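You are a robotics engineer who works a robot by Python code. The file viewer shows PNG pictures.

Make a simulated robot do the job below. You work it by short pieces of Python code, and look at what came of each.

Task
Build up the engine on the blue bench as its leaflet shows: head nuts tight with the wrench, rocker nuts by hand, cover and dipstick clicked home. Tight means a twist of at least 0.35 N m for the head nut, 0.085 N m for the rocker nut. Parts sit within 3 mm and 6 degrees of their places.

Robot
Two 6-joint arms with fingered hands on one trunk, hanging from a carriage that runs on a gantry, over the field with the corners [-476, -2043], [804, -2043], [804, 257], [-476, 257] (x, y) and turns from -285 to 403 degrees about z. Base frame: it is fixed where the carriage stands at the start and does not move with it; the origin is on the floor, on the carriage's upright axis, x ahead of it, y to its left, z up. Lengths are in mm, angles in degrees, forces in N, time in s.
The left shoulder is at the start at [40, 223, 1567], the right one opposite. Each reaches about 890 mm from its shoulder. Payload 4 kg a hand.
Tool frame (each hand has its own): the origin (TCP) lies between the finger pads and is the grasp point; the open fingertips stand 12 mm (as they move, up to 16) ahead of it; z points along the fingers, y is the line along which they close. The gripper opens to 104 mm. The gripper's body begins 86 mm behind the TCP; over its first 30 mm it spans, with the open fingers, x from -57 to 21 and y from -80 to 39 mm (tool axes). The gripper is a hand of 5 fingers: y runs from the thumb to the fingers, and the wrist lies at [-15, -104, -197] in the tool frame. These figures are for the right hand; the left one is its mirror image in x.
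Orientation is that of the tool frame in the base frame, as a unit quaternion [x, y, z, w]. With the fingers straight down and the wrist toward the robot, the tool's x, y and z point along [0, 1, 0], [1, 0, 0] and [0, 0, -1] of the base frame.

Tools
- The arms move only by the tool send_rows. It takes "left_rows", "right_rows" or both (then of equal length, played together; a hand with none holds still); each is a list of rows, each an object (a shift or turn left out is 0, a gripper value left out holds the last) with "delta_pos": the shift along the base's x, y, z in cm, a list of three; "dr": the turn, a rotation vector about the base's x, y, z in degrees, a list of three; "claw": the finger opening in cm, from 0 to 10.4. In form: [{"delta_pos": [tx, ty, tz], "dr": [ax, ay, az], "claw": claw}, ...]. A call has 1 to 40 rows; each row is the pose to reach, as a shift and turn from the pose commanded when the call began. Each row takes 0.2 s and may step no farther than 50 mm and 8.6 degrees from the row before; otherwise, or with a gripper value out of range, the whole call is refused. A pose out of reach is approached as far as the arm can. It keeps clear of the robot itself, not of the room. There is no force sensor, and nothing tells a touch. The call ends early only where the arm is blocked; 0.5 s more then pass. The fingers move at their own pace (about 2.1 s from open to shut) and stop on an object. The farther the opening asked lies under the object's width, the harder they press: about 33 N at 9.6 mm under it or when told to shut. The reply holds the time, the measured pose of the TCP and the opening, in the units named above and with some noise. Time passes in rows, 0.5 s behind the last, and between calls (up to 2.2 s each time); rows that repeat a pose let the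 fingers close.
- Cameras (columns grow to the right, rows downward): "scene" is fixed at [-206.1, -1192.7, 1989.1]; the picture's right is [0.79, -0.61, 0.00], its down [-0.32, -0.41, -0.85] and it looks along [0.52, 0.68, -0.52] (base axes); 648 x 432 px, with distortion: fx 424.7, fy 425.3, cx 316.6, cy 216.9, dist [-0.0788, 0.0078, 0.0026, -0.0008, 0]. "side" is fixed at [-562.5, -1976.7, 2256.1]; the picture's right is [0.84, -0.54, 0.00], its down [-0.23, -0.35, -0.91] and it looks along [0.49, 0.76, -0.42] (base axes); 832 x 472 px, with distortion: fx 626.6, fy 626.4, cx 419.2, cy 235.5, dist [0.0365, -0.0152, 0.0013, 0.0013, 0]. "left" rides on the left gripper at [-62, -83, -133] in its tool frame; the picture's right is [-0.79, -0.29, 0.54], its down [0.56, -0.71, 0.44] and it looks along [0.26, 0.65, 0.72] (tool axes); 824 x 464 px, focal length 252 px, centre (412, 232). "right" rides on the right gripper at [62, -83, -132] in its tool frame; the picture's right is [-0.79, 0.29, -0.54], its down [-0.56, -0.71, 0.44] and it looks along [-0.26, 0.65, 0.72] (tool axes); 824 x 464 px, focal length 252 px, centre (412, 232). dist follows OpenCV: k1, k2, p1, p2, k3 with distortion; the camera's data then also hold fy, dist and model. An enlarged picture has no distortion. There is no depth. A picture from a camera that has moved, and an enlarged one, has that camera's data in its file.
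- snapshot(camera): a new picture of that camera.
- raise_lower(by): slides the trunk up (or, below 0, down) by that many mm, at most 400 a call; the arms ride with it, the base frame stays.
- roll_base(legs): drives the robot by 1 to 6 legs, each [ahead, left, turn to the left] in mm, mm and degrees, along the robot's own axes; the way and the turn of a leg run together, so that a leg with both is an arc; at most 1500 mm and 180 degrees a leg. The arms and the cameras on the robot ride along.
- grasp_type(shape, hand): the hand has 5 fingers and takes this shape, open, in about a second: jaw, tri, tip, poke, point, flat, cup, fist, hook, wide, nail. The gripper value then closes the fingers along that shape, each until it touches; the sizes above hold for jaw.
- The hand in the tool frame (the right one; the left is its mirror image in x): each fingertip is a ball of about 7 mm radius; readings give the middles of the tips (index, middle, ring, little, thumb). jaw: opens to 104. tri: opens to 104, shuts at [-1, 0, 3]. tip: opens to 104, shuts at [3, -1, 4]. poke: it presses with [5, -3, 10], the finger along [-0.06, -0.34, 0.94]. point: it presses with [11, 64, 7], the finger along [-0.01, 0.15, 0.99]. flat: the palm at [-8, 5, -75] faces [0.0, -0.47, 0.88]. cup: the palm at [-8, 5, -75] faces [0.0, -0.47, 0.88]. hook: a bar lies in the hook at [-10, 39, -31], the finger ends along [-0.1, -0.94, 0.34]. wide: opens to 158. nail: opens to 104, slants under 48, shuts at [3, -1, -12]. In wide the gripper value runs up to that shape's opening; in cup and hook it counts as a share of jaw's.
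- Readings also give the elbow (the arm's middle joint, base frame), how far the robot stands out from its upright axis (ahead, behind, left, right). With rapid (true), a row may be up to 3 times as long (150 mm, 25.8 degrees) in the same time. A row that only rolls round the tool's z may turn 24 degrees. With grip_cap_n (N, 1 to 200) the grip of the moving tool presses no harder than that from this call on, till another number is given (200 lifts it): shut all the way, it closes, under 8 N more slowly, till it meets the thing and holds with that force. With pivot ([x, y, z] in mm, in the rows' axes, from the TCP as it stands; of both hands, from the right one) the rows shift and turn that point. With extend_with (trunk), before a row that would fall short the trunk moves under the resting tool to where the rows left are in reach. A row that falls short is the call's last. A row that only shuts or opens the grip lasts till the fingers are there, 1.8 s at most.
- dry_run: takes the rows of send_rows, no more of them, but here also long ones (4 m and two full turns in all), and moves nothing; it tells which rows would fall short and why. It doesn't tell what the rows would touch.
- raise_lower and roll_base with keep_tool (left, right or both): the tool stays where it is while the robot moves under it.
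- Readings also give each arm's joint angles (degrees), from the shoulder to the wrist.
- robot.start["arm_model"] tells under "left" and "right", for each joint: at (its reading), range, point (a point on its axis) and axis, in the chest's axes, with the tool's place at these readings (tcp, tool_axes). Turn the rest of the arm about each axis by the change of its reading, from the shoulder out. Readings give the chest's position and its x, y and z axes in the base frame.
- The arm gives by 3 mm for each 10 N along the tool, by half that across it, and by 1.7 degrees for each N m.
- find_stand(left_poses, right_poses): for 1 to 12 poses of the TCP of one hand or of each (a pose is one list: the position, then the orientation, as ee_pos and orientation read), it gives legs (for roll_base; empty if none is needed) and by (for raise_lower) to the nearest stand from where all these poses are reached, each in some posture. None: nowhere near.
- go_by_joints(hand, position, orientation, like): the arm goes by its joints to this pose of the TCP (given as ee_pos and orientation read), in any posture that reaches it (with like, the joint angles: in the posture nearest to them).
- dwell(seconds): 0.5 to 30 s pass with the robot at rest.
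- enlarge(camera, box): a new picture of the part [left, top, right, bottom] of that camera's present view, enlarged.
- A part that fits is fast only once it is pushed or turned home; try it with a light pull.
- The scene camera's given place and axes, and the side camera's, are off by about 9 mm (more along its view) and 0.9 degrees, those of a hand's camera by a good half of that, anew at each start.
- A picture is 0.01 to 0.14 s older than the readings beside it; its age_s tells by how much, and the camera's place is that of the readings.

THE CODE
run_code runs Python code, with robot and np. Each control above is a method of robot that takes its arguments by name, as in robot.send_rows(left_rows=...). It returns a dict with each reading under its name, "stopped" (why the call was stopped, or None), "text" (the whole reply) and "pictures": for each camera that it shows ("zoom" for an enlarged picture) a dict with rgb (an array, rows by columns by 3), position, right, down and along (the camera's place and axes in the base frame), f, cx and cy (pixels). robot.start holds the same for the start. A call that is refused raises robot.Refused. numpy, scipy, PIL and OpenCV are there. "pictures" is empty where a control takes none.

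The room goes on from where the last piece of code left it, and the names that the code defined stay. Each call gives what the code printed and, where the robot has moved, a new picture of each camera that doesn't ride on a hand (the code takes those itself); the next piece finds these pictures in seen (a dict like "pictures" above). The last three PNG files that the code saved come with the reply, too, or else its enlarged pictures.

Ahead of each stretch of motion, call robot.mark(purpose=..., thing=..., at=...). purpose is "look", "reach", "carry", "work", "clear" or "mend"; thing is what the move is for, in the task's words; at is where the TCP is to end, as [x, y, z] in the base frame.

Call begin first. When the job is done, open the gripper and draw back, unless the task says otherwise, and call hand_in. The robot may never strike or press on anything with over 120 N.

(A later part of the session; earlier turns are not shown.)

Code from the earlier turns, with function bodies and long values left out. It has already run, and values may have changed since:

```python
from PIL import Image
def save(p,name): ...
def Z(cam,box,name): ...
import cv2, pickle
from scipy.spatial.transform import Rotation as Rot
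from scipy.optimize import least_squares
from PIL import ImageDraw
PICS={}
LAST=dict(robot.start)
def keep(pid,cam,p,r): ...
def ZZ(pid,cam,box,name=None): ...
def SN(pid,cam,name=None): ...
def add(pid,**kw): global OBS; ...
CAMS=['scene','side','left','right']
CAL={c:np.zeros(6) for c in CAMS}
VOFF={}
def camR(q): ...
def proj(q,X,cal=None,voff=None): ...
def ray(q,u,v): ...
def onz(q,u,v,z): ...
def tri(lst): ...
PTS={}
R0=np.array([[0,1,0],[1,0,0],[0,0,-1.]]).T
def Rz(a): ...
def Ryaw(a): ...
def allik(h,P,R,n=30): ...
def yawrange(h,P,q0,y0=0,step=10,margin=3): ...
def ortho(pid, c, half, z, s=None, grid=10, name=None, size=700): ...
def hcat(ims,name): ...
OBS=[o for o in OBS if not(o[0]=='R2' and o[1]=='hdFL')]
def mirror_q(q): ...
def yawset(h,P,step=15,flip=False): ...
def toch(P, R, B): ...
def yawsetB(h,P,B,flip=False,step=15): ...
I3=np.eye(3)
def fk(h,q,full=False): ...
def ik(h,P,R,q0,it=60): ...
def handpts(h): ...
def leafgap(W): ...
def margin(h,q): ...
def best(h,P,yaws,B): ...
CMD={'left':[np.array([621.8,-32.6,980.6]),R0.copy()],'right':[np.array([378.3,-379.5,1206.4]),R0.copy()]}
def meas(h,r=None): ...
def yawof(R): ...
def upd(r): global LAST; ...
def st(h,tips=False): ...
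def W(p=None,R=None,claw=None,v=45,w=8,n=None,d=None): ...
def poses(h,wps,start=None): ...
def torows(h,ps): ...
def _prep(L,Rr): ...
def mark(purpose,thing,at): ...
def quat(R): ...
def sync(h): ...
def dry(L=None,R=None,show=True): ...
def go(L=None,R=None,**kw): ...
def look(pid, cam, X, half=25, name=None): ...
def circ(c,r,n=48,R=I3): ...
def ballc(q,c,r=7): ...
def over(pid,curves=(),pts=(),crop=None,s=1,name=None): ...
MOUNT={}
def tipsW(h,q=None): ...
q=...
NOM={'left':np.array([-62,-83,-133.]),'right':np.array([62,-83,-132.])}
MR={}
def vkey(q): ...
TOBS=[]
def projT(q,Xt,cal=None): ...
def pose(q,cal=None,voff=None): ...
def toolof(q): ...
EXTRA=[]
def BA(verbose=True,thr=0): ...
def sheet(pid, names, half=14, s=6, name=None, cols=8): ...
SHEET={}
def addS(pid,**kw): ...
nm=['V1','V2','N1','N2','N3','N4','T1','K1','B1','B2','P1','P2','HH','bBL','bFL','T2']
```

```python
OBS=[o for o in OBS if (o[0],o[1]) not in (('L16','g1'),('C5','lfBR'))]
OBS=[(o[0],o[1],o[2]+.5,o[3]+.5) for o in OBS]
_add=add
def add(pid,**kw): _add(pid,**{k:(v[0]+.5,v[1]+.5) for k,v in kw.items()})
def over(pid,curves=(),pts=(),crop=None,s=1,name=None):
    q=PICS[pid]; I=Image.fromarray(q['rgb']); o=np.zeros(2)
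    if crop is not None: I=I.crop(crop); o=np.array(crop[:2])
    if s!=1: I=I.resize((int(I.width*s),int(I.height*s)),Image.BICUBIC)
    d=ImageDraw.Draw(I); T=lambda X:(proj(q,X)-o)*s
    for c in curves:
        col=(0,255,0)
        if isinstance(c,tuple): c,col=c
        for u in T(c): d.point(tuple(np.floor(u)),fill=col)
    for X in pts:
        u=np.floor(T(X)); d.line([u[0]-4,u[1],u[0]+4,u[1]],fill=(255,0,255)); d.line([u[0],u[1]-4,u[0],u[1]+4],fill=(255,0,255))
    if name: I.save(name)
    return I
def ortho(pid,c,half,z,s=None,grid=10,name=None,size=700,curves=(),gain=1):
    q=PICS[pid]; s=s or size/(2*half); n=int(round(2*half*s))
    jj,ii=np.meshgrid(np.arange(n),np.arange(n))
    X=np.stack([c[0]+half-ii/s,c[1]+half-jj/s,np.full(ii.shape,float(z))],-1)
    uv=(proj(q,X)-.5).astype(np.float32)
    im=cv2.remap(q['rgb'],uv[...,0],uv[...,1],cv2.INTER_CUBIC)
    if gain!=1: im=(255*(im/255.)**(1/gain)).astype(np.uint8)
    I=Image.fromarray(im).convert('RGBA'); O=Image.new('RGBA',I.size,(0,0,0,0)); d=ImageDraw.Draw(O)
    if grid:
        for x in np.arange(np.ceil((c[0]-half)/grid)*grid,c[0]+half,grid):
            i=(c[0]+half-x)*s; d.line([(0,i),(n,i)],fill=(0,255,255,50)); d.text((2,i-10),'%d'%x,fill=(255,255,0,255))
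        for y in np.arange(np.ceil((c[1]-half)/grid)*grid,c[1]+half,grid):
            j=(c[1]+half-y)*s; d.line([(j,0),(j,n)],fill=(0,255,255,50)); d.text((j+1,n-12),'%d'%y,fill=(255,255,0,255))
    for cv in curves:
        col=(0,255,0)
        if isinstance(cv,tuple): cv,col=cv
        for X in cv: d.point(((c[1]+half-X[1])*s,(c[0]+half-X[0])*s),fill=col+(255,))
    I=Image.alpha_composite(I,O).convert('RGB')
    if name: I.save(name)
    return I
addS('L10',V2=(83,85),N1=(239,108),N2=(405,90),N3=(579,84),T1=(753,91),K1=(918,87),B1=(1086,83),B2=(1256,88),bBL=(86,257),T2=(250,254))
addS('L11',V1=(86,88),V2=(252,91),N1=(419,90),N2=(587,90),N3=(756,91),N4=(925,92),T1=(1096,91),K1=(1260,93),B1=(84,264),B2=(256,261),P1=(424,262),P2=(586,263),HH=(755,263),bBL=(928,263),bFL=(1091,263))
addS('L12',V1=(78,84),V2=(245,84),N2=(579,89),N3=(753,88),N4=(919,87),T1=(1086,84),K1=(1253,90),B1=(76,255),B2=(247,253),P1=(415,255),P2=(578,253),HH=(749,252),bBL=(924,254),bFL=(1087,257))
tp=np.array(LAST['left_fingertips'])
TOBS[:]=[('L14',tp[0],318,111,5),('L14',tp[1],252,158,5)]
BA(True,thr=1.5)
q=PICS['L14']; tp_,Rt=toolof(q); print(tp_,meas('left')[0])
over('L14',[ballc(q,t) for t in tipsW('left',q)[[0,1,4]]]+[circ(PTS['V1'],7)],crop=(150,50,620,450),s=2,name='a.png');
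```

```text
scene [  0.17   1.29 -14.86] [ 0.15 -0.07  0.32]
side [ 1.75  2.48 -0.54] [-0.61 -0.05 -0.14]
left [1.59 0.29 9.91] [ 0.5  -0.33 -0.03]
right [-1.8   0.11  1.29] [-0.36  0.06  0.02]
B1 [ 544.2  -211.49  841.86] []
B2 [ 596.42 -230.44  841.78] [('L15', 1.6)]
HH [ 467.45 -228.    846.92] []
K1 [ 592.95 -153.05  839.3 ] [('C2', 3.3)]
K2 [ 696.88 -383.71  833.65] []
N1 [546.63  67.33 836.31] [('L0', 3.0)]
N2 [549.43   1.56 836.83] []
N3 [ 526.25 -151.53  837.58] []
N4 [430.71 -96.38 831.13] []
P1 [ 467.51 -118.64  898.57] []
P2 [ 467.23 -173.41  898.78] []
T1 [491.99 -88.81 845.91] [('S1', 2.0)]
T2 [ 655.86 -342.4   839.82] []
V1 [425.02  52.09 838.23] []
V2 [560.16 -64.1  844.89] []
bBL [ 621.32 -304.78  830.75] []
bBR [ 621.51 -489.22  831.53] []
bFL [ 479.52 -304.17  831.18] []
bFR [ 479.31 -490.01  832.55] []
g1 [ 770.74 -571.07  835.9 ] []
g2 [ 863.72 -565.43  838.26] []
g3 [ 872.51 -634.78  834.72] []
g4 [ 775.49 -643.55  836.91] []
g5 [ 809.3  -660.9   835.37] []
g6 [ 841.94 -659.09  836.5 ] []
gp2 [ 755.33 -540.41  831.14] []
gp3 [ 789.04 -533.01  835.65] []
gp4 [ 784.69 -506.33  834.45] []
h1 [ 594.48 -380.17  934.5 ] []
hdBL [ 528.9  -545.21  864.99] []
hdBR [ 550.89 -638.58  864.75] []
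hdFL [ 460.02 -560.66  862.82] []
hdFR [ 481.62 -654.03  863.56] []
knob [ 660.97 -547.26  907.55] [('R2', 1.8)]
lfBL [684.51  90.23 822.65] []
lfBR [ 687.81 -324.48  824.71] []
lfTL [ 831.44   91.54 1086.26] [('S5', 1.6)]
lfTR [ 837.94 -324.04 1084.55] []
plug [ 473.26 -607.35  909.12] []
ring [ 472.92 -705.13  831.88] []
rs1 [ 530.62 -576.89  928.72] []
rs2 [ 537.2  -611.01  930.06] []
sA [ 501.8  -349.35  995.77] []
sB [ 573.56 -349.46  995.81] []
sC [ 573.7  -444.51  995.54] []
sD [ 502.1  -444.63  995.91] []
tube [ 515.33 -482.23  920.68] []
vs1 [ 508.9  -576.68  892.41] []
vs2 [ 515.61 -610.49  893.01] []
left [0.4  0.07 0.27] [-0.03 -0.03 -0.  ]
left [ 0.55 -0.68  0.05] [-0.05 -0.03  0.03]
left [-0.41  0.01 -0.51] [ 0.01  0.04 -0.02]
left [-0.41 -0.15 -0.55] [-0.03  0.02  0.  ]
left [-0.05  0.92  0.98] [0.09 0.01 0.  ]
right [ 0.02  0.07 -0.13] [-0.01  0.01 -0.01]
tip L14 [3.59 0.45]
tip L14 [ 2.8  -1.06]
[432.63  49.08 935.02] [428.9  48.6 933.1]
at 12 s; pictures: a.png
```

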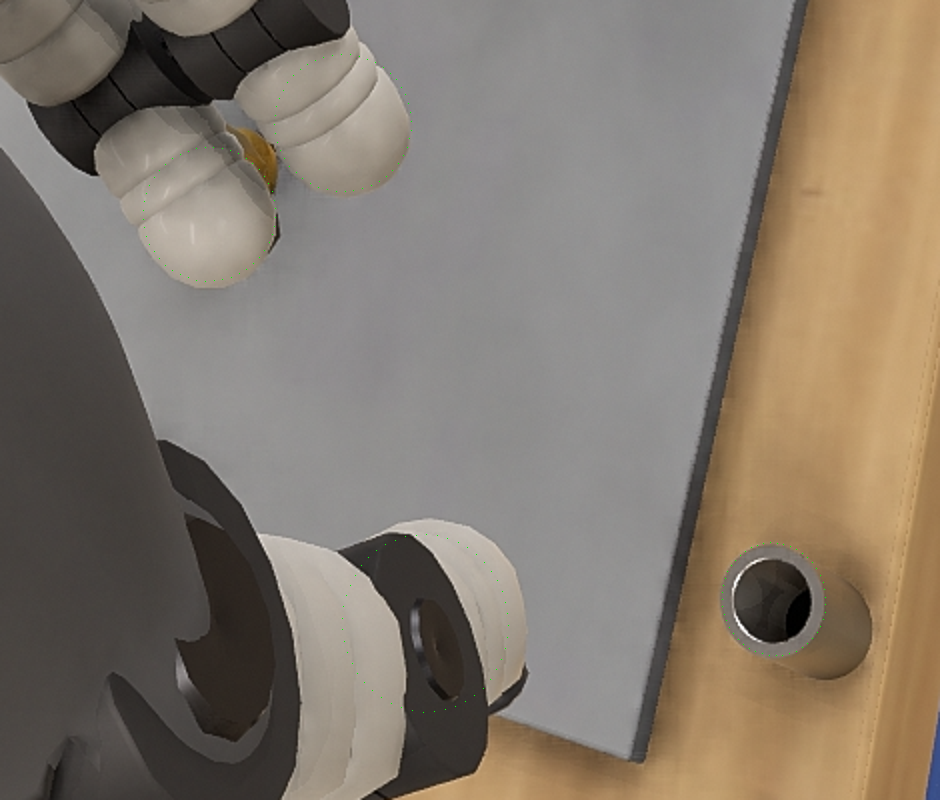

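```python
CMD['left']=[toolof('L14')[0].copy(),Ryaw(-50.08)]
CMD['right']=[np.array([408.6,-530.6,1131.2]),Ryaw(-0.08)]
def tcpfor(X,R,off):  # TCP place that puts tool point off at X
    R=Ryaw(R) if np.isscalar(R) else R; return np.array(X,float)-R@np.array(off,float)
g=tcpfor(PTS['V1']-[0,0,5],-50,(0.4,1.5,3.7)); print(g)
mark('reach','dowel sleeve',g)
go([W(g+[0,0,25],-50,claw=26,v=30),W(g,v=13)]); st('left',True)
q=ZZ('L17','left',[350,235,490,335]); 
over('L17',[ballc(q,t) for t in tipsW('left',q)[[0,1,4]]]+[circ(PTS['V1'],7),circ(PTS['V1']-[0,0,18],7)],name='a.png')
ZZ('L18','left',[340,20,580,220]); over('L18',pts=[PTS[n] for n in nm],name='b.png')
look('R6','right',PTS['V1'],40); over('R6',[circ(PTS['V1'],7)]+[ballc(PICS['R6'],t) for t in (CMD['left'][0]+np.array(LAST['left_fingertips'])@CMD['left'][1].T)[[0,1,4]]],name='c.png')
print(toolof('L17')[0],CMD['left'][0])
```

```text
[423.75  52.98 836.93]
left t 13.1 pos [420.1  53.8 837.5] yaw -50.1 err [-3.65  0.82  0.57] [ 0.    0.   -0.12] gap 26.1 q [-5, 3, 0, 86, 35, -60, -62]
left t 13.1 pos [420.1  53.8 837.5] yaw -50.1 err [-3.65  0.82  0.57] [ 0.    0.   -0.12] gap 26.1 q [-5, 3, 0, 86, 35, -60, -62]
   tips [[-6.6, 19.6, 4.2], [9.5, 19.8, 3.6], [26.4, -7.1, -55.0], [41.3, -9.3, -61.6], [0.2, -21.5, 2.6]]
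[421.34  53.8  835.72] [423.75  52.98 836.93]
at 13 s; pictures: scene, side, a.png, b.png, c.png
```

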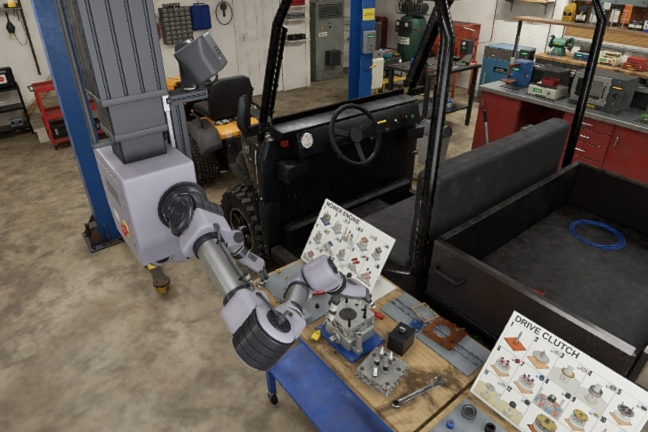

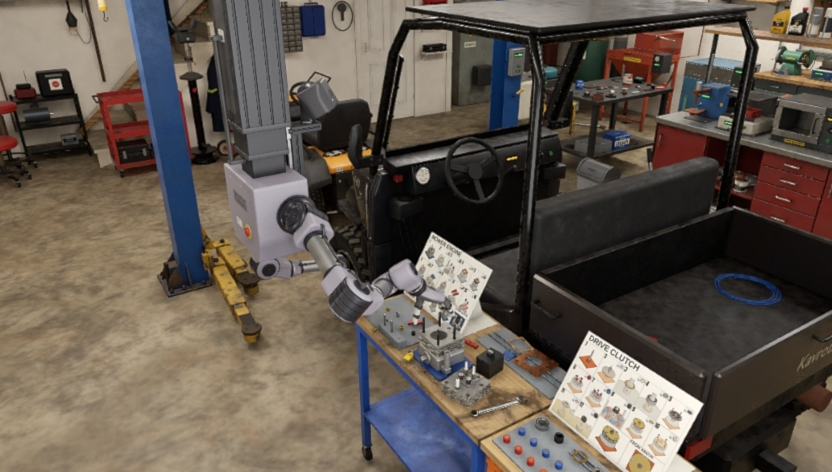

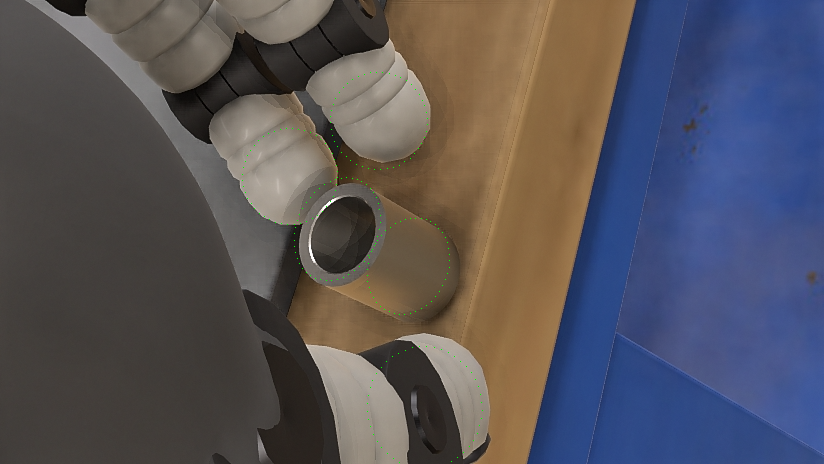

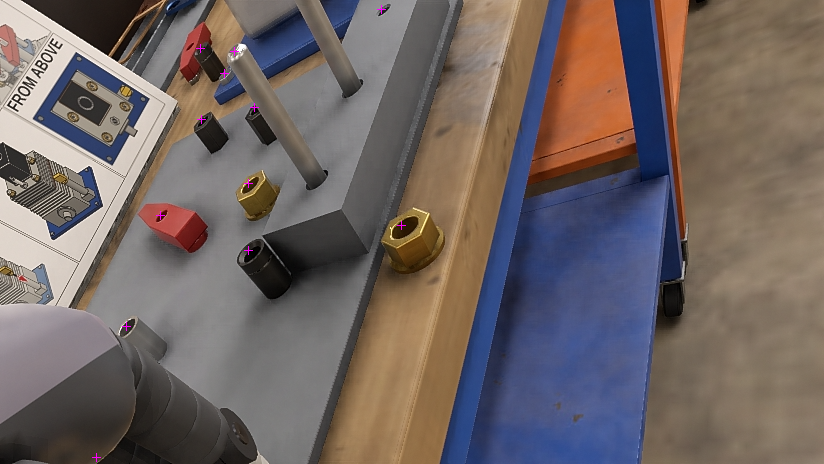

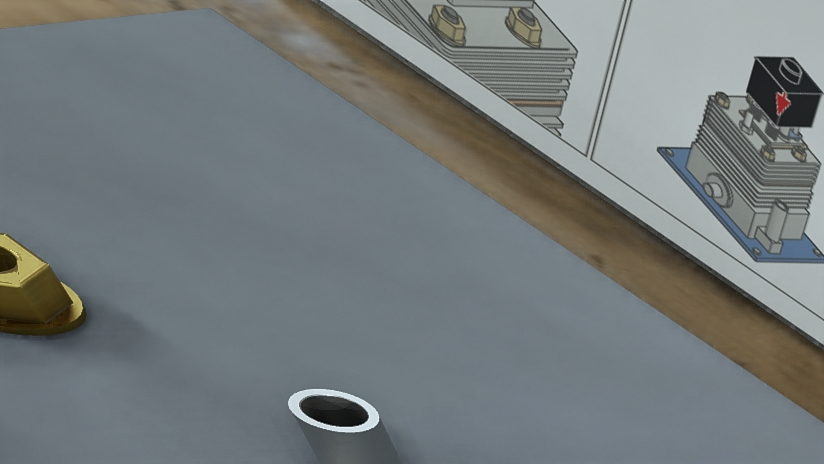

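```python
add('L17',V1=(342,234))
add('L18',N4=(405,226),T1=(252,251),N3=(251,186),K1=(162,216),V2=(130,327),P1=(237,52),HH=(384,10),B2=(203,121))
add('R6',V2=(333,410))
BA(['V1','V2','T1','T2','sA','sC','h1'],thr=1.5)
def inT(q,X): p,R=toolof(q); return R.T@(np.array(X)-p)
def rayT(q,u,v):
    if isinstance(q,str): q=PICS[q]
    p,d=ray(q,u+.5,v+.5); tp,R=toolof(q); return R.T@(p-tp),R.T@d
def onT(q,u,v,z): p,d=rayT(q,u,v); return p+d*(z-p[2])/d[2]
print('V1 in tool',inT('L17',PTS['V1']),toolof('L17')[0],CMD['left'][0])
print('index',onT('L17',381,113,3.8),'middle',onT('L17',287,176,3.8))
over('L17',[circ(PTS['V1'],6.8),circ(PTS['V1'],5.2),circ(PTS['V1']-[0,0,19.5],6.8)],crop=(250,150,500,350),s=4,name='a.png');
```

```text
scene [  0.1    1.12 -14.8 ] [ 0.14 -0.07  0.37]
side [ 1.63  2.49 -0.62] [-0.62 -0.04 -0.09]
left [ 1.46  0.39 10.01] [ 0.49 -0.33 -0.01]
right [-1.89  0.14  1.87] [-0.47  0.12  0.01]
T1 [491.78 -88.6  845.74] [('S1', 2.0)]
T2 [ 655.65 -342.1   839.45] []
V1 [425.02  52.5  838.26] []
V2 [559.91 -63.86 844.74] []
h1 [ 594.33 -379.86  934.11] []
sA [ 501.72 -348.98  995.43] []
sC [ 573.58 -444.21  995.14] []
V1 in tool [ 1.52  2.64 -2.05] [422.16  53.55 836.2 ] [423.75  52.98 836.93]
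index [-7.37 20.08  3.8 ] middle [10.28 20.17  3.8 ]
at 13 s; pictures: a.png
```

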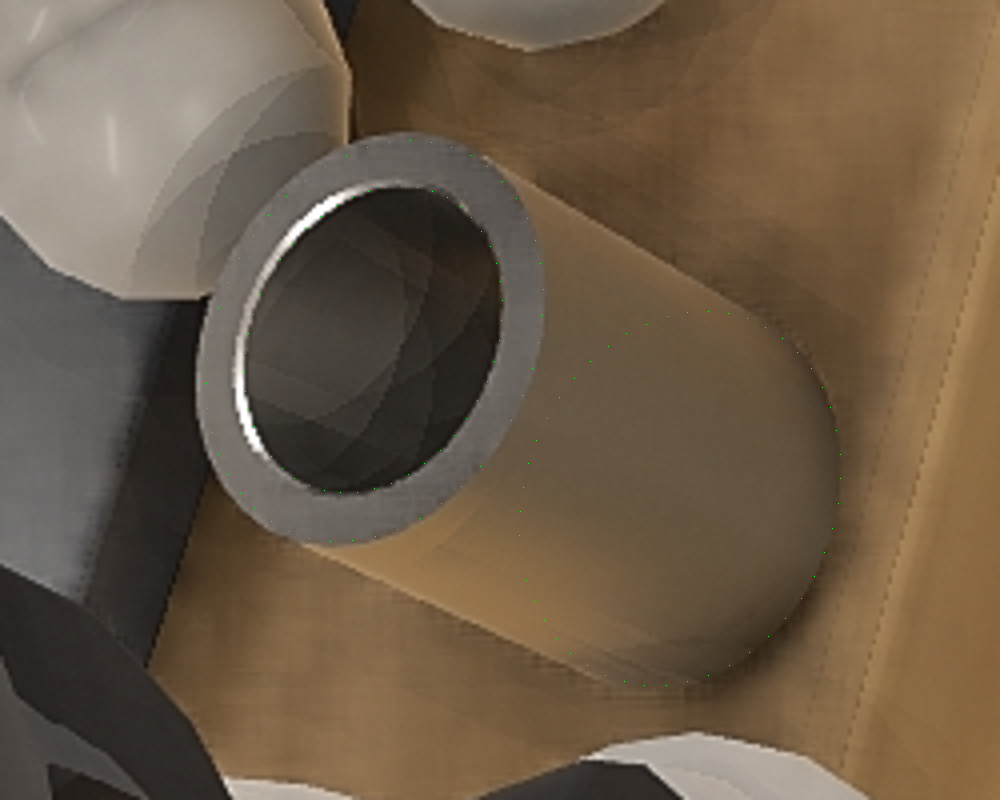

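```python
CMD['left'][0]=(toolof('L17')[0]*0.7+CMD['left'][0]*0.3)
go([W(claw=0,d=Ryaw(-50)@[0,0.7,0])],cap=15); st('left',True)
ZZ('L19','left',[350,235,490,335],'a.png')
mark('carry','dowel sleeve',(501,-349,1020))
go([W(d=(0,0,30),v=15)]); st('left',True)
ZZ('L20','left',[350,235,490,335],'b.png');
```

```text
left t 14.4 pos [422.9  52.4 835.4] yaw -50.1 err [-0.19 -0.44 -1.02] [ 0.    0.   -0.12] gap 6.3 q [-5, 2, 0, 86, 35, -60, -62]
left t 14.4 pos [422.9  52.4 835.4] yaw -50.1 err [-0.19 -0.44 -1.02] [ 0.    0.   -0.12] gap 6.3 q [-5, 2, 0, 86, 35, -60, -62]
   tips [[-6.3, 9.6, 3.8], [9.3, 8.7, 4.4], [25.8, -7.5, -56.3], [41.3, -9.1, -62.8], [0.1, -12.1, 3.8]]
left t 15.3 pos [423.   53.  866.8] yaw -50.1 err [-0.09  0.16  0.38] [ 0.04 -0.11 -0.12] gap 7.1 q [-6, 3, 0, 93, 33, -64, -58]
left t 15.3 pos [423.   53.  866.8] yaw -50.1 err [-0.09  0.16  0.38] [ 0.04 -0.11 -0.12] gap 7.1 q [-6, 3, 0, 93, 33, -64, -58]
   tips [[-6.3, 9.6, 3.8], [9.3, 8.7, 4.4], [27.4, -6.4, -64.0], [42.6, -9.2, -69.4], [-0.4, -10.9, 1.4]]
at 15 s; pictures: scene, side, a.png, b.png
```

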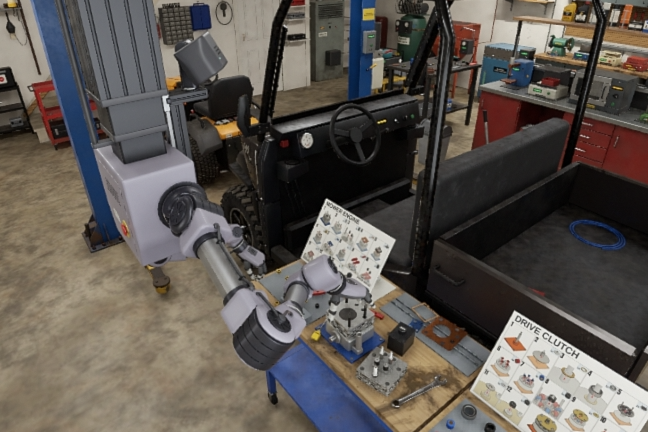

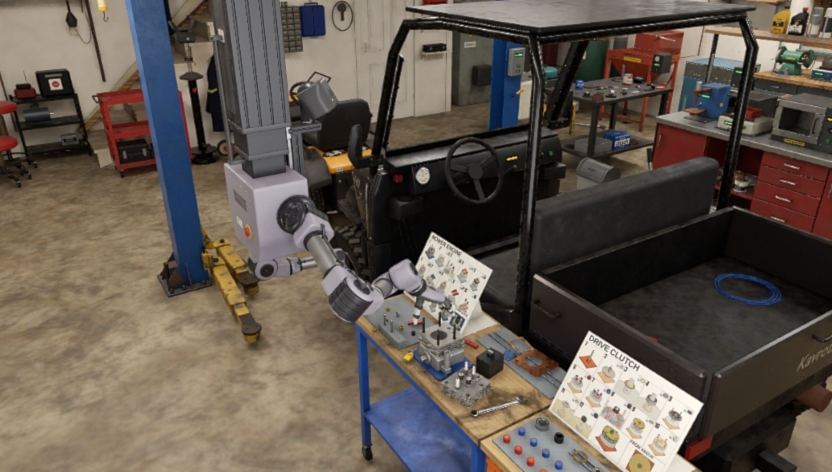

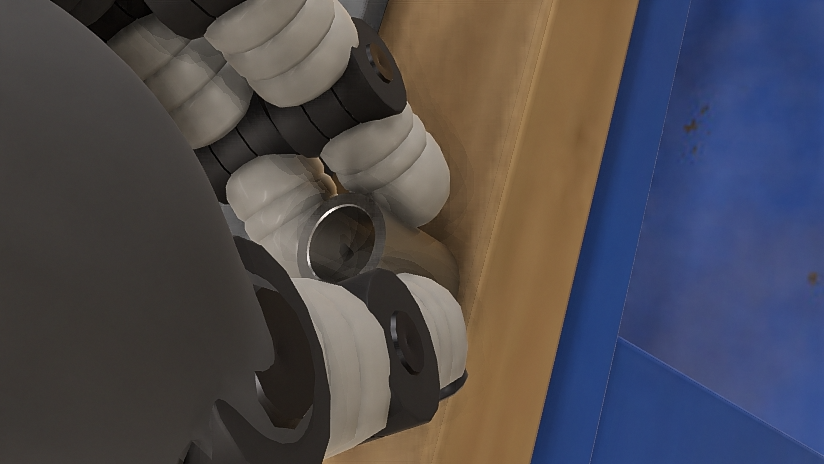

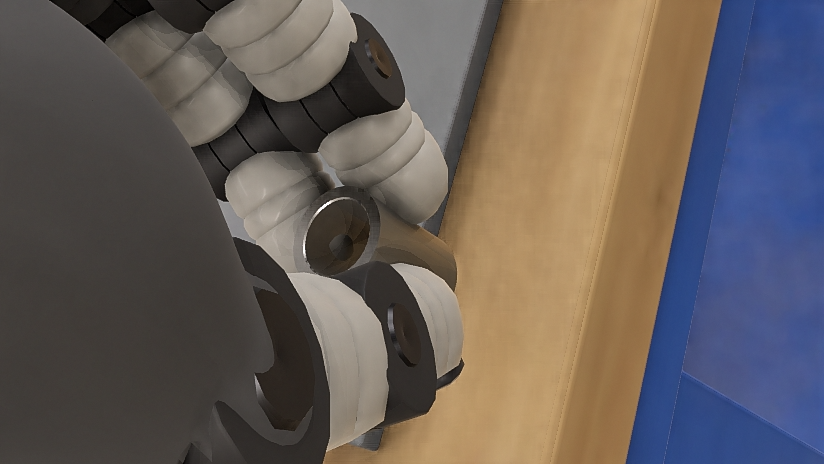

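```python
B1=[30,-475,-36,1491]
def camproj(h,P,R,X):
    Rm,pm=MOUNT[h]; Y=(np.asarray(X,float)-(P+R@pm))@(R@Rm); return np.stack([412+252*Y[...,0]/Y[...,2],232+252*Y[...,1]/Y[...,2]],-1),Y[...,2]
def Rtool(yaw,pitch=0,roll=0):  # pitch>0 tips the fingers away from the wrist side (forward); roll about the hand's y
    return Rz(yaw)@Rot.from_euler('y',-pitch,degrees=True).as_matrix()@Rot.from_euler('x',roll,degrees=True).as_matrix()@R0
ENG=np.array([[x,y,z] for x in(500,600) for y in(-350,-445) for z in(935,1060)],float)
out=[]
for cx in(340,380,420,460):
  for cy in(-660,-700,-740,-780):
    for cz in(1100,1140):
      for yaw in(20,35,50,65):
        for pitch in(0,15,30):
            R=Rtool(yaw,pitch); P=np.array([cx,cy,cz])-R@NOM['right']
            uv,d=camproj('right',P,R,ENG)
            if uv[:,0].max()>390 or uv.min()<15 or uv[:,1].max()>440: continue
            Wp=P+handpts('right')@R.T
            if Wp[:,2].min()<975: continue
            q,e=ik('right',*toch(P,R,B1),[20,0,0,80,0,-70,-60],30)
            if e>0.3: continue
            m=margin('right',q)
            if m>7: out.append((d.mean(),m,(cx,cy,cz),yaw,pitch,P.round(0),q.round(0),uv.mean(0).round(0)))
out.sort(key=lambda r:r[0])
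for o in out[:12]: print(o)
```

```text
at 15 s; pictures: none, as the robot has not moved
```

```python
out=[];cnt=[0,0,0]
ENG=np.array([[x,y,z] for x in(500,595) for y in(-350,-445) for z in(935,1020)],float)
for cx in(260,320,380,440):
  for cy in(-600,-660,-720,-780):
    for cz in(1100,1160,1220):
      for yaw in(5,20,35,50,65):
        for pitch in(0,20,40):
          for roll in(-25,0,25):
            R=Rtool(yaw,pitch,roll); P=np.array([cx,cy,cz])-R@NOM['right']
            uv,d=camproj('right',P,R,ENG)
            if uv[:,0].max()>400 or uv.min()<10 or uv[:,1].max()>450: continue
            Wp=P+handpts('right')@R.T; cnt[0]+=1
            if Wp[:,2].min()<975: continue
            q,e=ik('right',*toch(P,R,B1),[20,0,0,80,0,-70,-60],20); cnt[1]+=1
            if e>0.3: continue
            m=margin('right',q); cnt[2]+=1
            if m>6: out.append((round(d.mean()),round(m),(cx,cy,cz),yaw,pitch,roll,P.round(0),q.round(0),uv.mean(0).round(0)))
out.sort(key=lambda r:r[0]); print(cnt)
for o in out[:25]: print(o)
```

```text
[682, 644, 174]
(281, 7, (440, -780, 1160), 20, 40, 25, array([ 588., -727., 1102.]), array([ 37., -16.,   0.,  55.,  66., -68., -64.]), array([104., 265.]))
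(296, 6, (440, -780, 1100), 65, 40, -25, array([ 594., -715., 1082.]), array([  37.,  -17.,    0.,   52.,   66.,  -71., -105.]), array([191., 104.]))
(301, 13, (320, -780, 1100), 5, 40, 25, array([ 477., -767., 1042.]), array([ 11., -10.,   0.,  85.,  66., -62., -59.]), array([113., 201.]))
(301, 8, (380, -780, 1100), 35, 40, 0, array([ 537., -746., 1052.]), array([ 24., -15.,   0.,  71.,  60., -68., -79.]), array([162., 131.]))
(311, 11, (320, -780, 1160), 5, 40, 25, array([ 477., -767., 1102.]), array([ 11., -12.,   0.,  96.,  59., -67., -48.]), array([108., 248.]))
(321, 8, (320, -780, 1220), 5, 40, 25, array([ 477., -767., 1162.]), array([ 12., -15.,   0., 104.,  54., -72., -40.]), array([103., 293.]))
(325, 11, (380, -780, 1100), 20, 40, 25, array([ 528., -727., 1042.]), array([ 27., -12.,   0.,  61.,  69., -70., -69.]), array([183., 215.]))
(332, 15, (260, -780, 1100), 20, 40, 0, array([ 421., -787., 1052.]), array([  1.,  -8.,   0., 102.,  59., -63., -68.]), array([156., 113.]))
(332, 9, (320, -780, 1100), 50, 40, -25, array([ 485., -757., 1082.]), array([ 10., -14.,   0.,  94.,  60., -71., -90.]), array([202.,  99.]))
(332, 6, (320, -780, 1160), 5, 0, 25, array([ 403., -773., 1014.]), array([ 13., -17.,   0.,  91.,  24., -88., -28.]), array([183.,  90.]))
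(332, 6, (320, -780, 1160), 50, 40, -25, array([ 485., -757., 1142.]), array([ 11., -17.,   0., 103.,  55., -76., -82.]), array([163., 126.]))
(335, 8, (380, -780, 1160), 20, 40, 25, array([ 528., -727., 1102.]), array([ 24., -15.,   0.,  76.,  63., -75., -57.]), array([176., 259.]))
(340, 12, (260, -780, 1160), 20, 40, 0, array([ 421., -787., 1112.]), array([  2., -11.,   0., 112.,  53., -69., -59.]), array([135., 152.]))
(340, 8, (320, -780, 1160), 5, 20, 25, array([ 447., -769., 1051.]), array([ 12., -15.,   0.,  94.,  40., -76., -37.]), array([163., 172.]))
(345, 6, (380, -780, 1220), 20, 40, 25, array([ 528., -727., 1162.]), array([ 24., -17.,   0.,  86.,  59., -79., -48.]), array([169., 300.]))
(346, 7, (380, -780, 1100), 65, 40, -25, array([ 534., -715., 1082.]), array([ 24., -16.,   0.,  74.,  63., -78., -98.]), array([238., 143.]))
(348, 9, (260, -780, 1220), 20, 40, 0, array([ 421., -787., 1172.]), array([  4., -14.,   0., 119.,  48., -76., -51.]), array([115., 188.]))
(350, 8, (260, -720, 1100), 5, 40, 25, array([ 417., -707., 1042.]), array([ -3., -15.,   0., 101.,  61., -66., -58.]), array([206., 215.]))
(350, 7, (440, -780, 1160), 35, 40, 25, array([ 569., -690., 1102.]), array([ 45., -16.,   0.,  40.,  70., -78., -73.]), array([223., 268.]))
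(357, 11, (320, -780, 1100), 35, 40, 0, array([ 477., -746., 1052.]), array([ 13., -12.,   0.,  86.,  61., -73., -75.]), array([218., 152.]))
(359, 18, (260, -780, 1100), 5, 40, 25, array([ 417., -767., 1042.]), array([  2.,  -5.,   0.,  96.,  69., -64., -56.]), array([172., 201.]))
(365, 8, (320, -780, 1160), 35, 40, 0, array([ 477., -746., 1112.]), array([ 14., -15.,   0.,  96.,  56., -79., -66.]), array([197., 187.]))
(369, 16, (260, -780, 1160), 5, 40, 25, array([ 417., -767., 1102.]), array([  2.,  -7.,   0., 107.,  63., -69., -46.]), array([166., 241.]))
(369, 8, (380, -780, 1100), 50, 40, 0, array([ 523., -706., 1052.]), array([ 28., -15.,   0.,  64.,  63., -80., -85.]), array([261., 181.]))
(370, 9, (260, -780, 1160), 5, 0, 25, array([ 343., -773., 1014.]), array([  5., -14.,   0., 103.,  27., -92., -28.]), array([223.,  77.]))
at 15 s; pictures: none, as the robot has not moved
```

```python
RV=Rtool(25,40,10); PV=np.array([400,-795,1110.])-RV@NOM['right']
print(PV,ik('right',*toch(PV,RV,B1),[20,0,0,80,0,-70,-60]),camproj('right',PV,RV,ENG)[0].round(0).tolist())
def chest(r=None):
    r=r or LAST; A=np.array(r['chest axes']).T; return np.array(r['chest position']),np.degrees(np.arctan2(A[1,0],A[0,0]))
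def roll(legs,keep=None):
    c0,h0=chest(); r=upd(robot.roll_base(legs=legs,**({'keep_tool':keep} if keep else {}))); c1,h1=chest()
    for h in('left','right'):
        if keep not in(h,'both'): CMD[h]=[c1+Rz(h1-h0)@(CMD[h][0]-c0),Rz(h1-h0)@CMD[h][1]]
        st(h)
    print('chest',c1,round(h1,2)); return r
go([W((498,-10,1035),-55,v=40)])
roll([[0,-332,0]])
r=roll([[0,8,-36]],keep='left'); print(r['text'])
```

```text
[ 555.74 -764.45 1055.52] (array([ 28.66, -12.74,   0.  ,  63.44,  63.74, -64.83, -73.19]), np.float64(0.006577882200517735)) [[4.0, 155.0], [25.0, 74.0], [39.0, 200.0], [65.0, 111.0], [134.0, 176.0], [155.0, 118.0], [171.0, 210.0], [194.0, 148.0]]
left t 17.4 pos [ 497.5  -10.3 1034.1] yaw -55.0 err [-0.5 -0.3 -0.9] [0.   0.   0.02] gap 6.0 q [8, -9, 0, 107, 21, -92, -50]
left t 19.9 pos [ 498.9 -344.7 1033.8] yaw -54.7 err [ 2.01 -0.4  -1.5 ] [-0.07 -0.14  0.19] gap 5.9 q [8, -9, 0, 107, 21, -92, -50]
right t 19.9 pos [ 410.7 -865.5 1131.4] yaw 0.2 err [ 2.43 -0.47 -0.1 ] [0.   0.   0.16] gap 103.7 q [-38, 74, 0, 135, 19, -51, 62]
chest [  29.7 -486.  1491.5] 0.16
left t 25.5 pos [ 499.8 -352.2 1034.2] yaw -55.8 err [ 2.91 -7.9  -1.1 ] [-0.11 -0.03 -0.9 ] gap 6.4 q [-53, 66, 0, 126, 13, -27, 40]
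right t 25.5 pos [  110.5 -1009.4  1131.1] yaw -36.8 err [1.98 0.44 0.6 ] [0.   0.   0.08] gap 103.7 q [-38, 74, 0, 135, 19, -51, 61]
chest [  32.9 -479.5 1490.5] -36.69
t: 25.5
left_ee_pos: [499.8, -352.2, 1034.2]
left_orientation: [0.956, 0.294, 0.0, 0.001]
left_finger_gap: 6.4
left_shape: tri
left_fingertips: [[-6.3, 9.6, 3.8], [9.3, 8.7, 4.4], [27.4, -4.3, -65.7], [43.0, -7.2, -70.9], [1.6, -10.9, 2.0]]
left_joint angles: [-53.1, 65.9, 0.0, 126.0, 12.9, -26.7, 39.5]
left_elbow: [309.3, -17.5, 1383.7]
right_ee_pos: [110.5, -1009.4, 1131.1]
right_orientation: [0.894, 0.448, 0.0, 0.0]
right_finger_gap: 103.7
right_shape: jaw
right_fingertips: [[10.4, 58.6, 2.6], [-9.5, 58.7, 3.5], [-30.6, 59.5, -0.6], [-55.0, 54.7, -18.4], [0.2, -58.3, 2.0]]
right_joint angles: [-37.5, 74.4, 0.0, 135.0, 19.4, -50.9, 61.3]
right_elbow: [-291.5, -927.6, 1398.2]
trunk travel left (down, up): [-664.0, 136.0]
robot x, y, heading: [31.2, -479.8, -36.6]
stands out: [454.0, 128.0, 618.0, 632.0]
chest position: [32.9, -479.5, 1490.5]
chest axes: [[0.8019, -0.5975, 0.0001], [0.5975, 0.8019, 0.0002], [-0.0002, -0.0001, 1.0]]
at 25 s; pictures: scene, side
```

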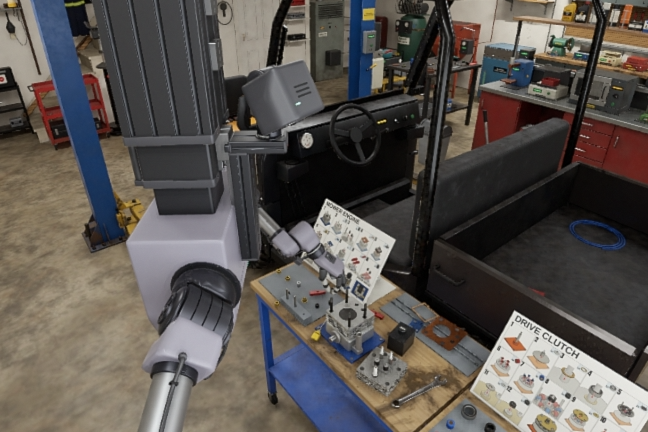

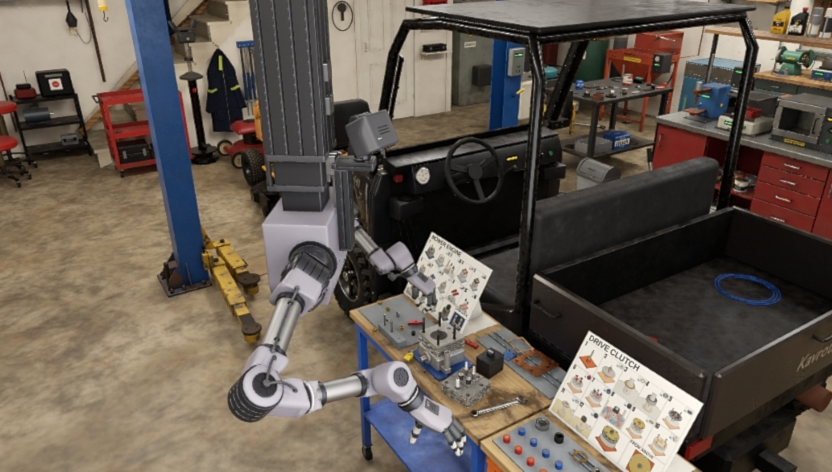

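```python
CMD['left']=[meas('left')[0],Ryaw(-55.8)]
CMD['right']=[meas('right')[0],Ryaw(-36.75)]
mark('look','dowel sleeve and head stud',PV)
go(R=[W(PV,RV)])
q=ZZ('R7','right',[0,40,260,240],'a.png')
q=ZZ('L21','left',[360,200,600,380],'b.png')
ZZ('C6','scene',[315,255,395,325],'c.png');
```

```text
dry(12): right hand would fall short: row 10, 11, 12 (row 10: the arm would meet the robot's body; short by 15.0 mm and 2.0 degrees; another posture of the arm reaches the last pose; with extend_with the robot looks for a place from which the rows are in reach)
Traceback (most recent call last):
  File "code34", line 5, in <module>
    go(R=[W(PV,RV)])
    ~~^^^^^^^^^^^^^^
  File "code21", line 14, in go
    if not dry(L,R,show=False): raise RuntimeError('dry run failed; nothing moved')
                                ^^^^^^^^^^^^^^^^^^^^^^^^^^^^^^^^^^^^^^^^^^^^^^^^^^^
RuntimeError: dry run failed; nothing moved
at 25 s; pictures: scene, side
```

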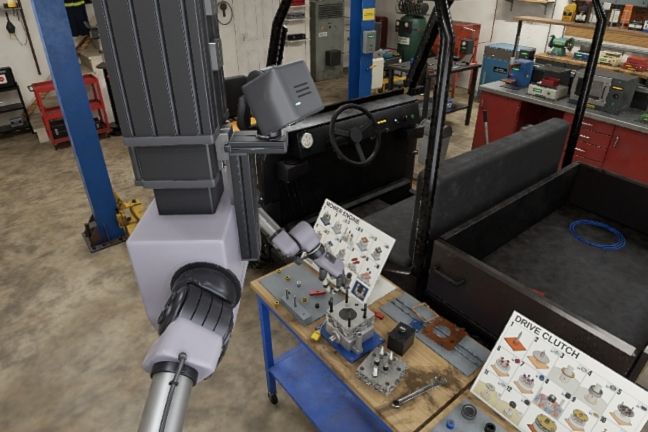

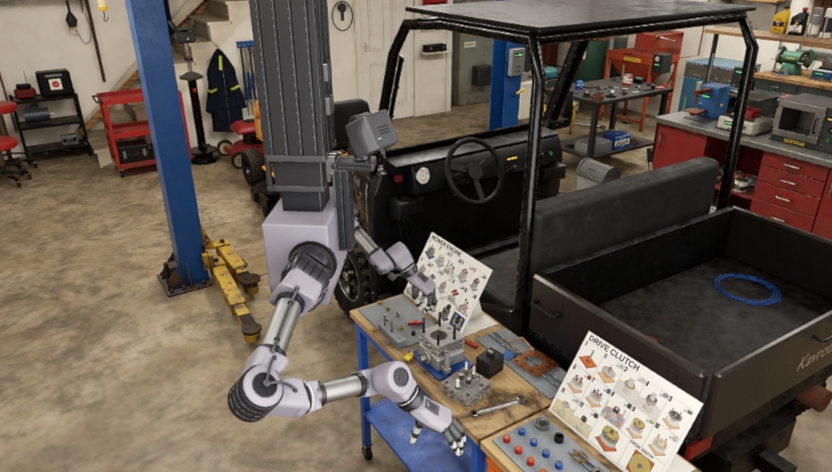

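```python
def curB():
    c,hd=chest(); return [c[0],c[1],hd,c[2]]
def jpath(h,wps,every=1):
    q=np.array(LAST[h+'_joint angles']); B=curB()
    for i,(p,R,c) in enumerate(poses(h,wps)):
        q,e=ik(h,*toch(p,R,B),q)
        if i%every==0: print('  ',i+1,p.round(0),q.round(0),round(e,1))
jpath('right',[W(PV,RV)])
for dy in(0,-15,-30,-45):
    print(dy); dry(R=[W(PV+[-90,-110+dy,30],Rtool(5,30,8)),W(PV+[0,dy,0],RV)])
```

```text
1 [ 148. -989. 1125.] [-54. 103.   0. 129.  -8. -35. 107.] 0.0
   2 [ 185. -969. 1119.] [-60. 119.   0. 122. -30. -32. 138.] 0.0
   3 [ 222. -948. 1112.] [-65. 132.   0. 117. -44. -36. 161.] 0.0
   4 [ 259. -928. 1106.] [-66. 144.   0. 113. -51. -42. 172.] 28.7
   5 [ 296. -907. 1100.] [-66. 147.   0. 109. -54. -47. 172.] 76.7
   6 [ 333. -887. 1093.] [-66. 147.   0. 106. -56. -51. 172.] 132.3
   7 [ 370. -867. 1087.] [-66. 147.   0. 102. -57. -55. 172.] 189.1
   8 [ 407. -846. 1081.] [-66. 147.   0. 100. -57. -59. 172.] 245.7
   9 [ 444. -826. 1074.] [-66. 147.   0.  97. -58. -63. 172.] 302.1
   10 [ 482. -805. 1068.] [-66. 147.   0.  94. -59. -67. 172.] 358.2
   11 [ 519. -785. 1062.] [-66. 147.   0.  91. -59. -71. 172.] 414.3
   12 [ 556. -764. 1056.] [-66. 147.   0.  89. -60. -75. 172.] 470.5
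0
dry(13): every row is in reach
-15
dry(13): every row is in reach
-30
dry(13): every row is in reach
-45
dry(13): every row is in reach
at 25 s; pictures: scene, side
```

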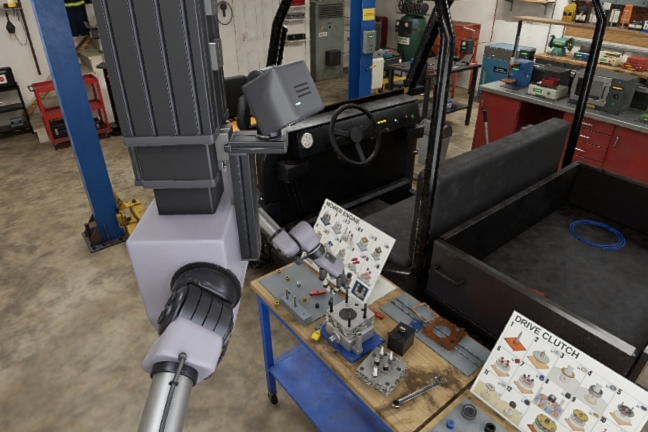

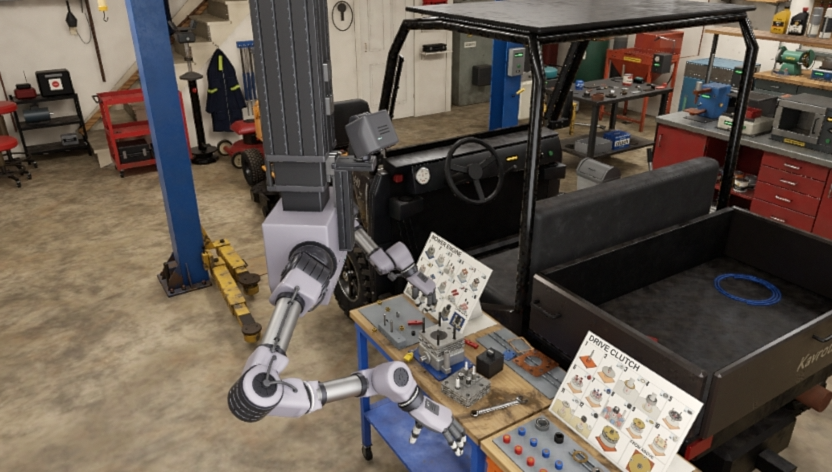

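```python
print(curB(),LAST['right_joint angles'],fk('right',LAST['right_joint angles'])[0],toch(*CMD['right'],curB())[0])
jpath('right',[W(PV+[-90,-110,30],Rtool(5,30,8)),W(PV,RV)])
print()
jpath('right',[W((260,-1020,1070),Rtool(-25,5,0)),W(PV+[-60,-100,0],Rtool(8,30,8)),W(PV,RV)])
```

```text
[np.float64(32.9), np.float64(-479.5), np.float64(-36.689993087513066), np.float64(1490.5)] [-37.5, 74.4, 0.0, 135.0, 19.4, -50.9, 61.3] [ 378.41 -379.63 -360.07] [ 378.83 -378.55 -359.4 ]
   1 [ 150. -994. 1126.] [-54. 104.   0. 128.  -9. -35. 108.] 0.0
   2 [ 189. -979. 1121.] [-60. 120.   0. 122. -29. -33. 139.] 0.0
   3 [ 229. -964. 1116.] [-64. 133.   0. 116. -42. -36. 161.] 0.0
   4 [ 268. -949. 1111.] [-66. 144.   0. 111. -48. -41. 172.] 19.1
   5 [ 308. -934. 1106.] [-66. 147.   0. 107. -51. -46. 172.] 67.3
   6 [ 347. -919. 1101.] [-66. 147.   0. 103. -53. -49. 172.] 123.2
   7 [ 387. -904. 1096.] [-66. 147.   0.  99. -54. -53. 172.] 179.7
   8 [ 426. -889. 1091.] [-66. 147.   0.  96. -55. -56. 172.] 235.9
   9 [ 466. -874. 1086.] [-66. 147.   0.  92. -55. -59. 172.] 291.7
   10 [ 488. -847. 1078.] [-66. 147.   0.  91. -57. -63. 172.] 335.9
   11 [ 511. -819. 1071.] [-66. 147.   0.  91. -58. -67. 172.] 380.4
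   12 [ 533. -792. 1063.] [-66. 147.   0.  90. -59. -70. 172.] 425.3
   13 [ 556. -764. 1056.] [-66. 147.   0.  89. -60. -75. 172.] 470.5

   1 [  148. -1012.  1116.] [-56. 108.   0. 125.  -8. -35. 113.] 0.0
   2 [  185. -1015.  1101.] [-63. 124.   0. 116. -23. -32. 140.] 0.0
   3 [  223. -1017.  1085.] [-66. 137.   0. 109. -32. -32. 159.] 14.4
   4 [  260. -1020.  1070.] [-66. 146.   0. 102. -38. -32. 171.] 59.1
   5 [ 294. -998. 1068.] [-66. 147.   0.  99. -44. -35. 172.] 86.2
   6 [ 327. -976. 1066.] [-66. 147.   0.  97. -48. -39. 172.] 124.9
   7 [ 361. -953. 1064.] [-66. 147.   0.  95. -50. -43. 172.] 167.7
   8 [ 395. -931. 1062.] [-66. 147.   0.  94. -52. -47. 172.] 212.7
   9 [ 428. -909. 1060.] [-66. 147.   0.  92. -53. -51. 172.] 259.0
   10 [ 462. -887. 1058.] [-66. 147.   0.  91. -54. -56. 172.] 306.3
   11 [ 496. -864. 1056.] [-66. 147.   0.  89. -55. -60. 172.] 354.4
   12 [ 516. -831. 1056.] [-66. 147.   0.  89. -57. -65. 172.] 391.5
   13 [ 536. -798. 1056.] [-66. 147.   0.  89. -58. -69. 172.] 430.2
   14 [ 556. -764. 1056.] [-66. 147.   0.  89. -60. -75. 172.] 470.5
at 25 s; pictures: none, as the robot has not moved
```

```python
mark('look','dowel sleeve and head stud',PV)
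go(R=[W(PV+[-90,-110,30],Rtool(5,30,8)),W(PV,RV)])
q=ZZ('R7','right',[0,40,260,240],'a.png')
q=ZZ('L21','left',[360,200,600,380],'b.png')
ZZ('S6','side',[400,280,480,360],'c.png');
```

```text
right t 29.3 pos [ 557.6 -767.6 1056.7] yaw 24.9 err [ 1.86 -3.15  1.18] [ 0.08 -0.04 -0.04] gap 103.7 q [28, -14, 0, 64, 63, -65, -73]
at 29 s; pictures: scene, side, a.png, b.png, c.png
```

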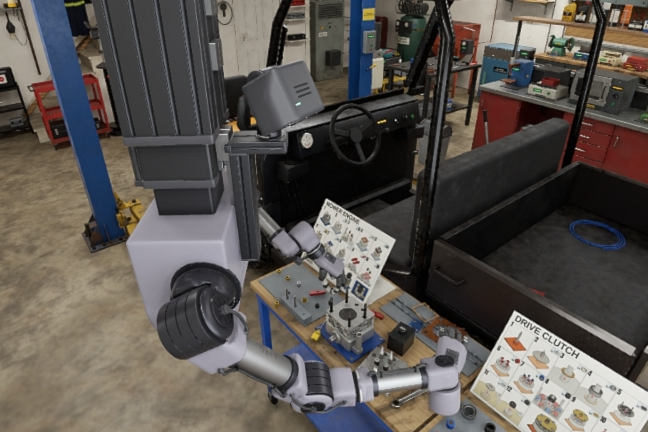

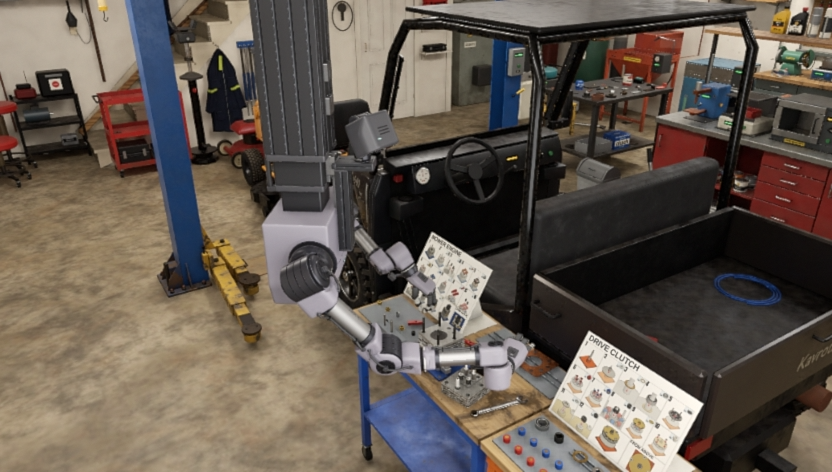

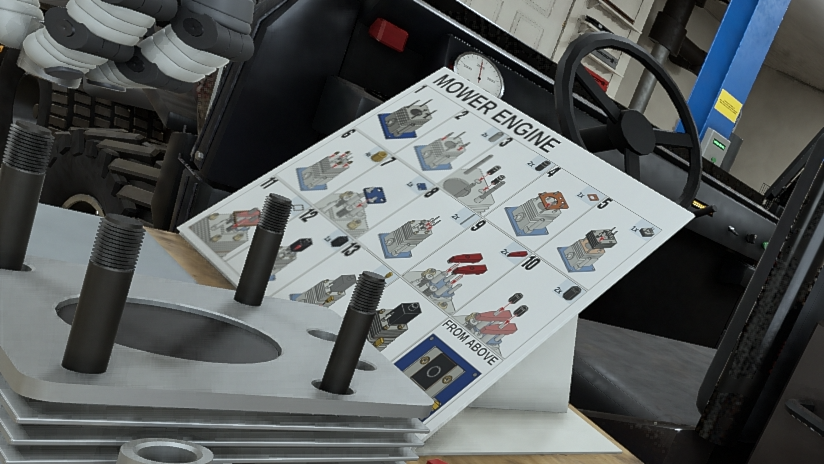

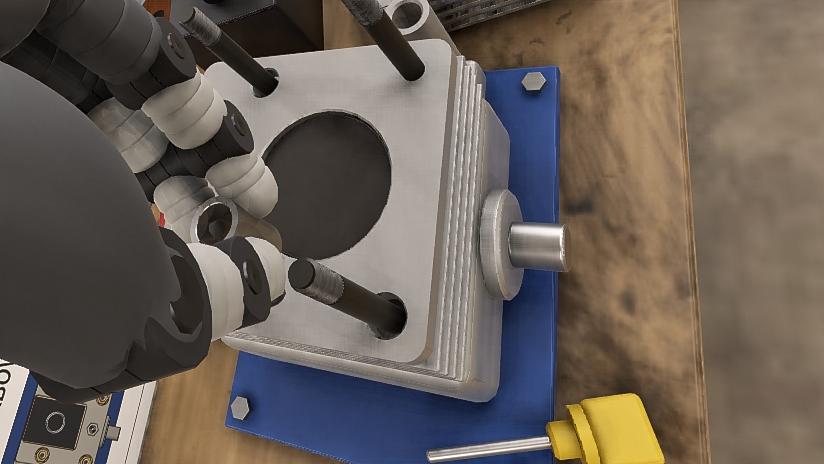

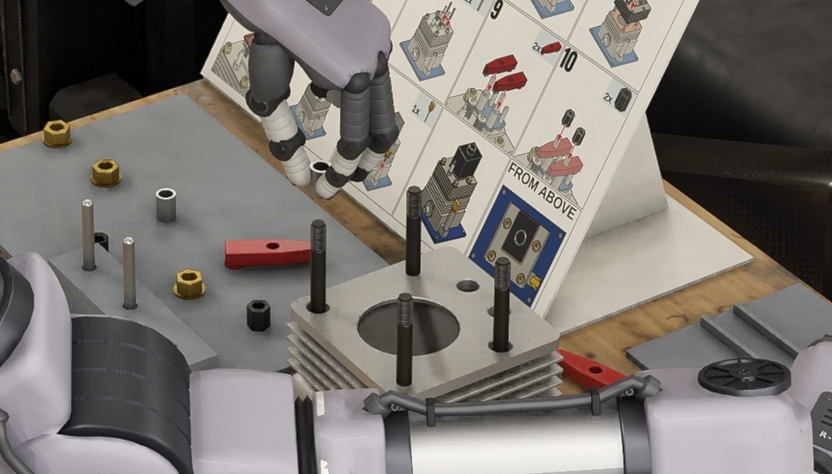

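```python
add('R7',sA=(33,126),sB=(278,197),sC=(373,275),sD=(122,220),tube=(165,451),lfTL=(444,66),lfTR=(695,214),lfBL=(177,228))
add('L21',sA=(301,273),sC=(187,16),bFR=(534,81),bBL=(240,407),tube=(406,14))
add('S6',sA=(318,223),sB=(414,189),sC=(503,260),sD=(405,296),h1=(467,286))
BA(['sA','sB','sC','sD','h1','tube','V2','T1','T2'],thr=1.5)
print(toolof('L21')[0],CMD['left'][0],toolof('R7')[0],CMD['right'][0])
ZZ('R8','right',[0,30,138,108],'a.png')
ZZ('L22','left',[365,255,503,333],'b.png')
look('C7','scene',PTS['sA']+[0,0,25],35,'c.png');
```

```text
scene [ -0.11   0.8  -17.53] [ 0.14 -0.04  0.4 ]
side [ 0.98  3.   -4.64] [-0.6  -0.02 -0.08]
left [ 1.42  0.59 10.48] [ 0.52 -0.3  -0.05]
right [-1.63  0.39  1.72] [-0.47  0.1   0.04]
T1 [492.   -88.81 845.3 ] [('S1', 2.1)]
T2 [ 656.1  -342.76  838.95] []
V2 [560.18 -64.07 844.3 ] []
h1 [ 594.49 -380.68  933.73] []
sA [ 501.93 -349.82  995.6 ] []
sB [ 573.3  -349.95  995.64] []
sC [ 573.83 -445.21  995.36] []
sD [ 501.92 -445.17  995.48] []
tube [ 514.68 -483.11  919.87] [('S2', 1.9)]
[ 500.6  -351.55 1034.03] [ 499.8 -352.2 1034.2] [ 557.69 -766.91 1057.18] [ 555.74 -764.45 1055.52]
at 29 s; pictures: a.png, b.png, c.png
```

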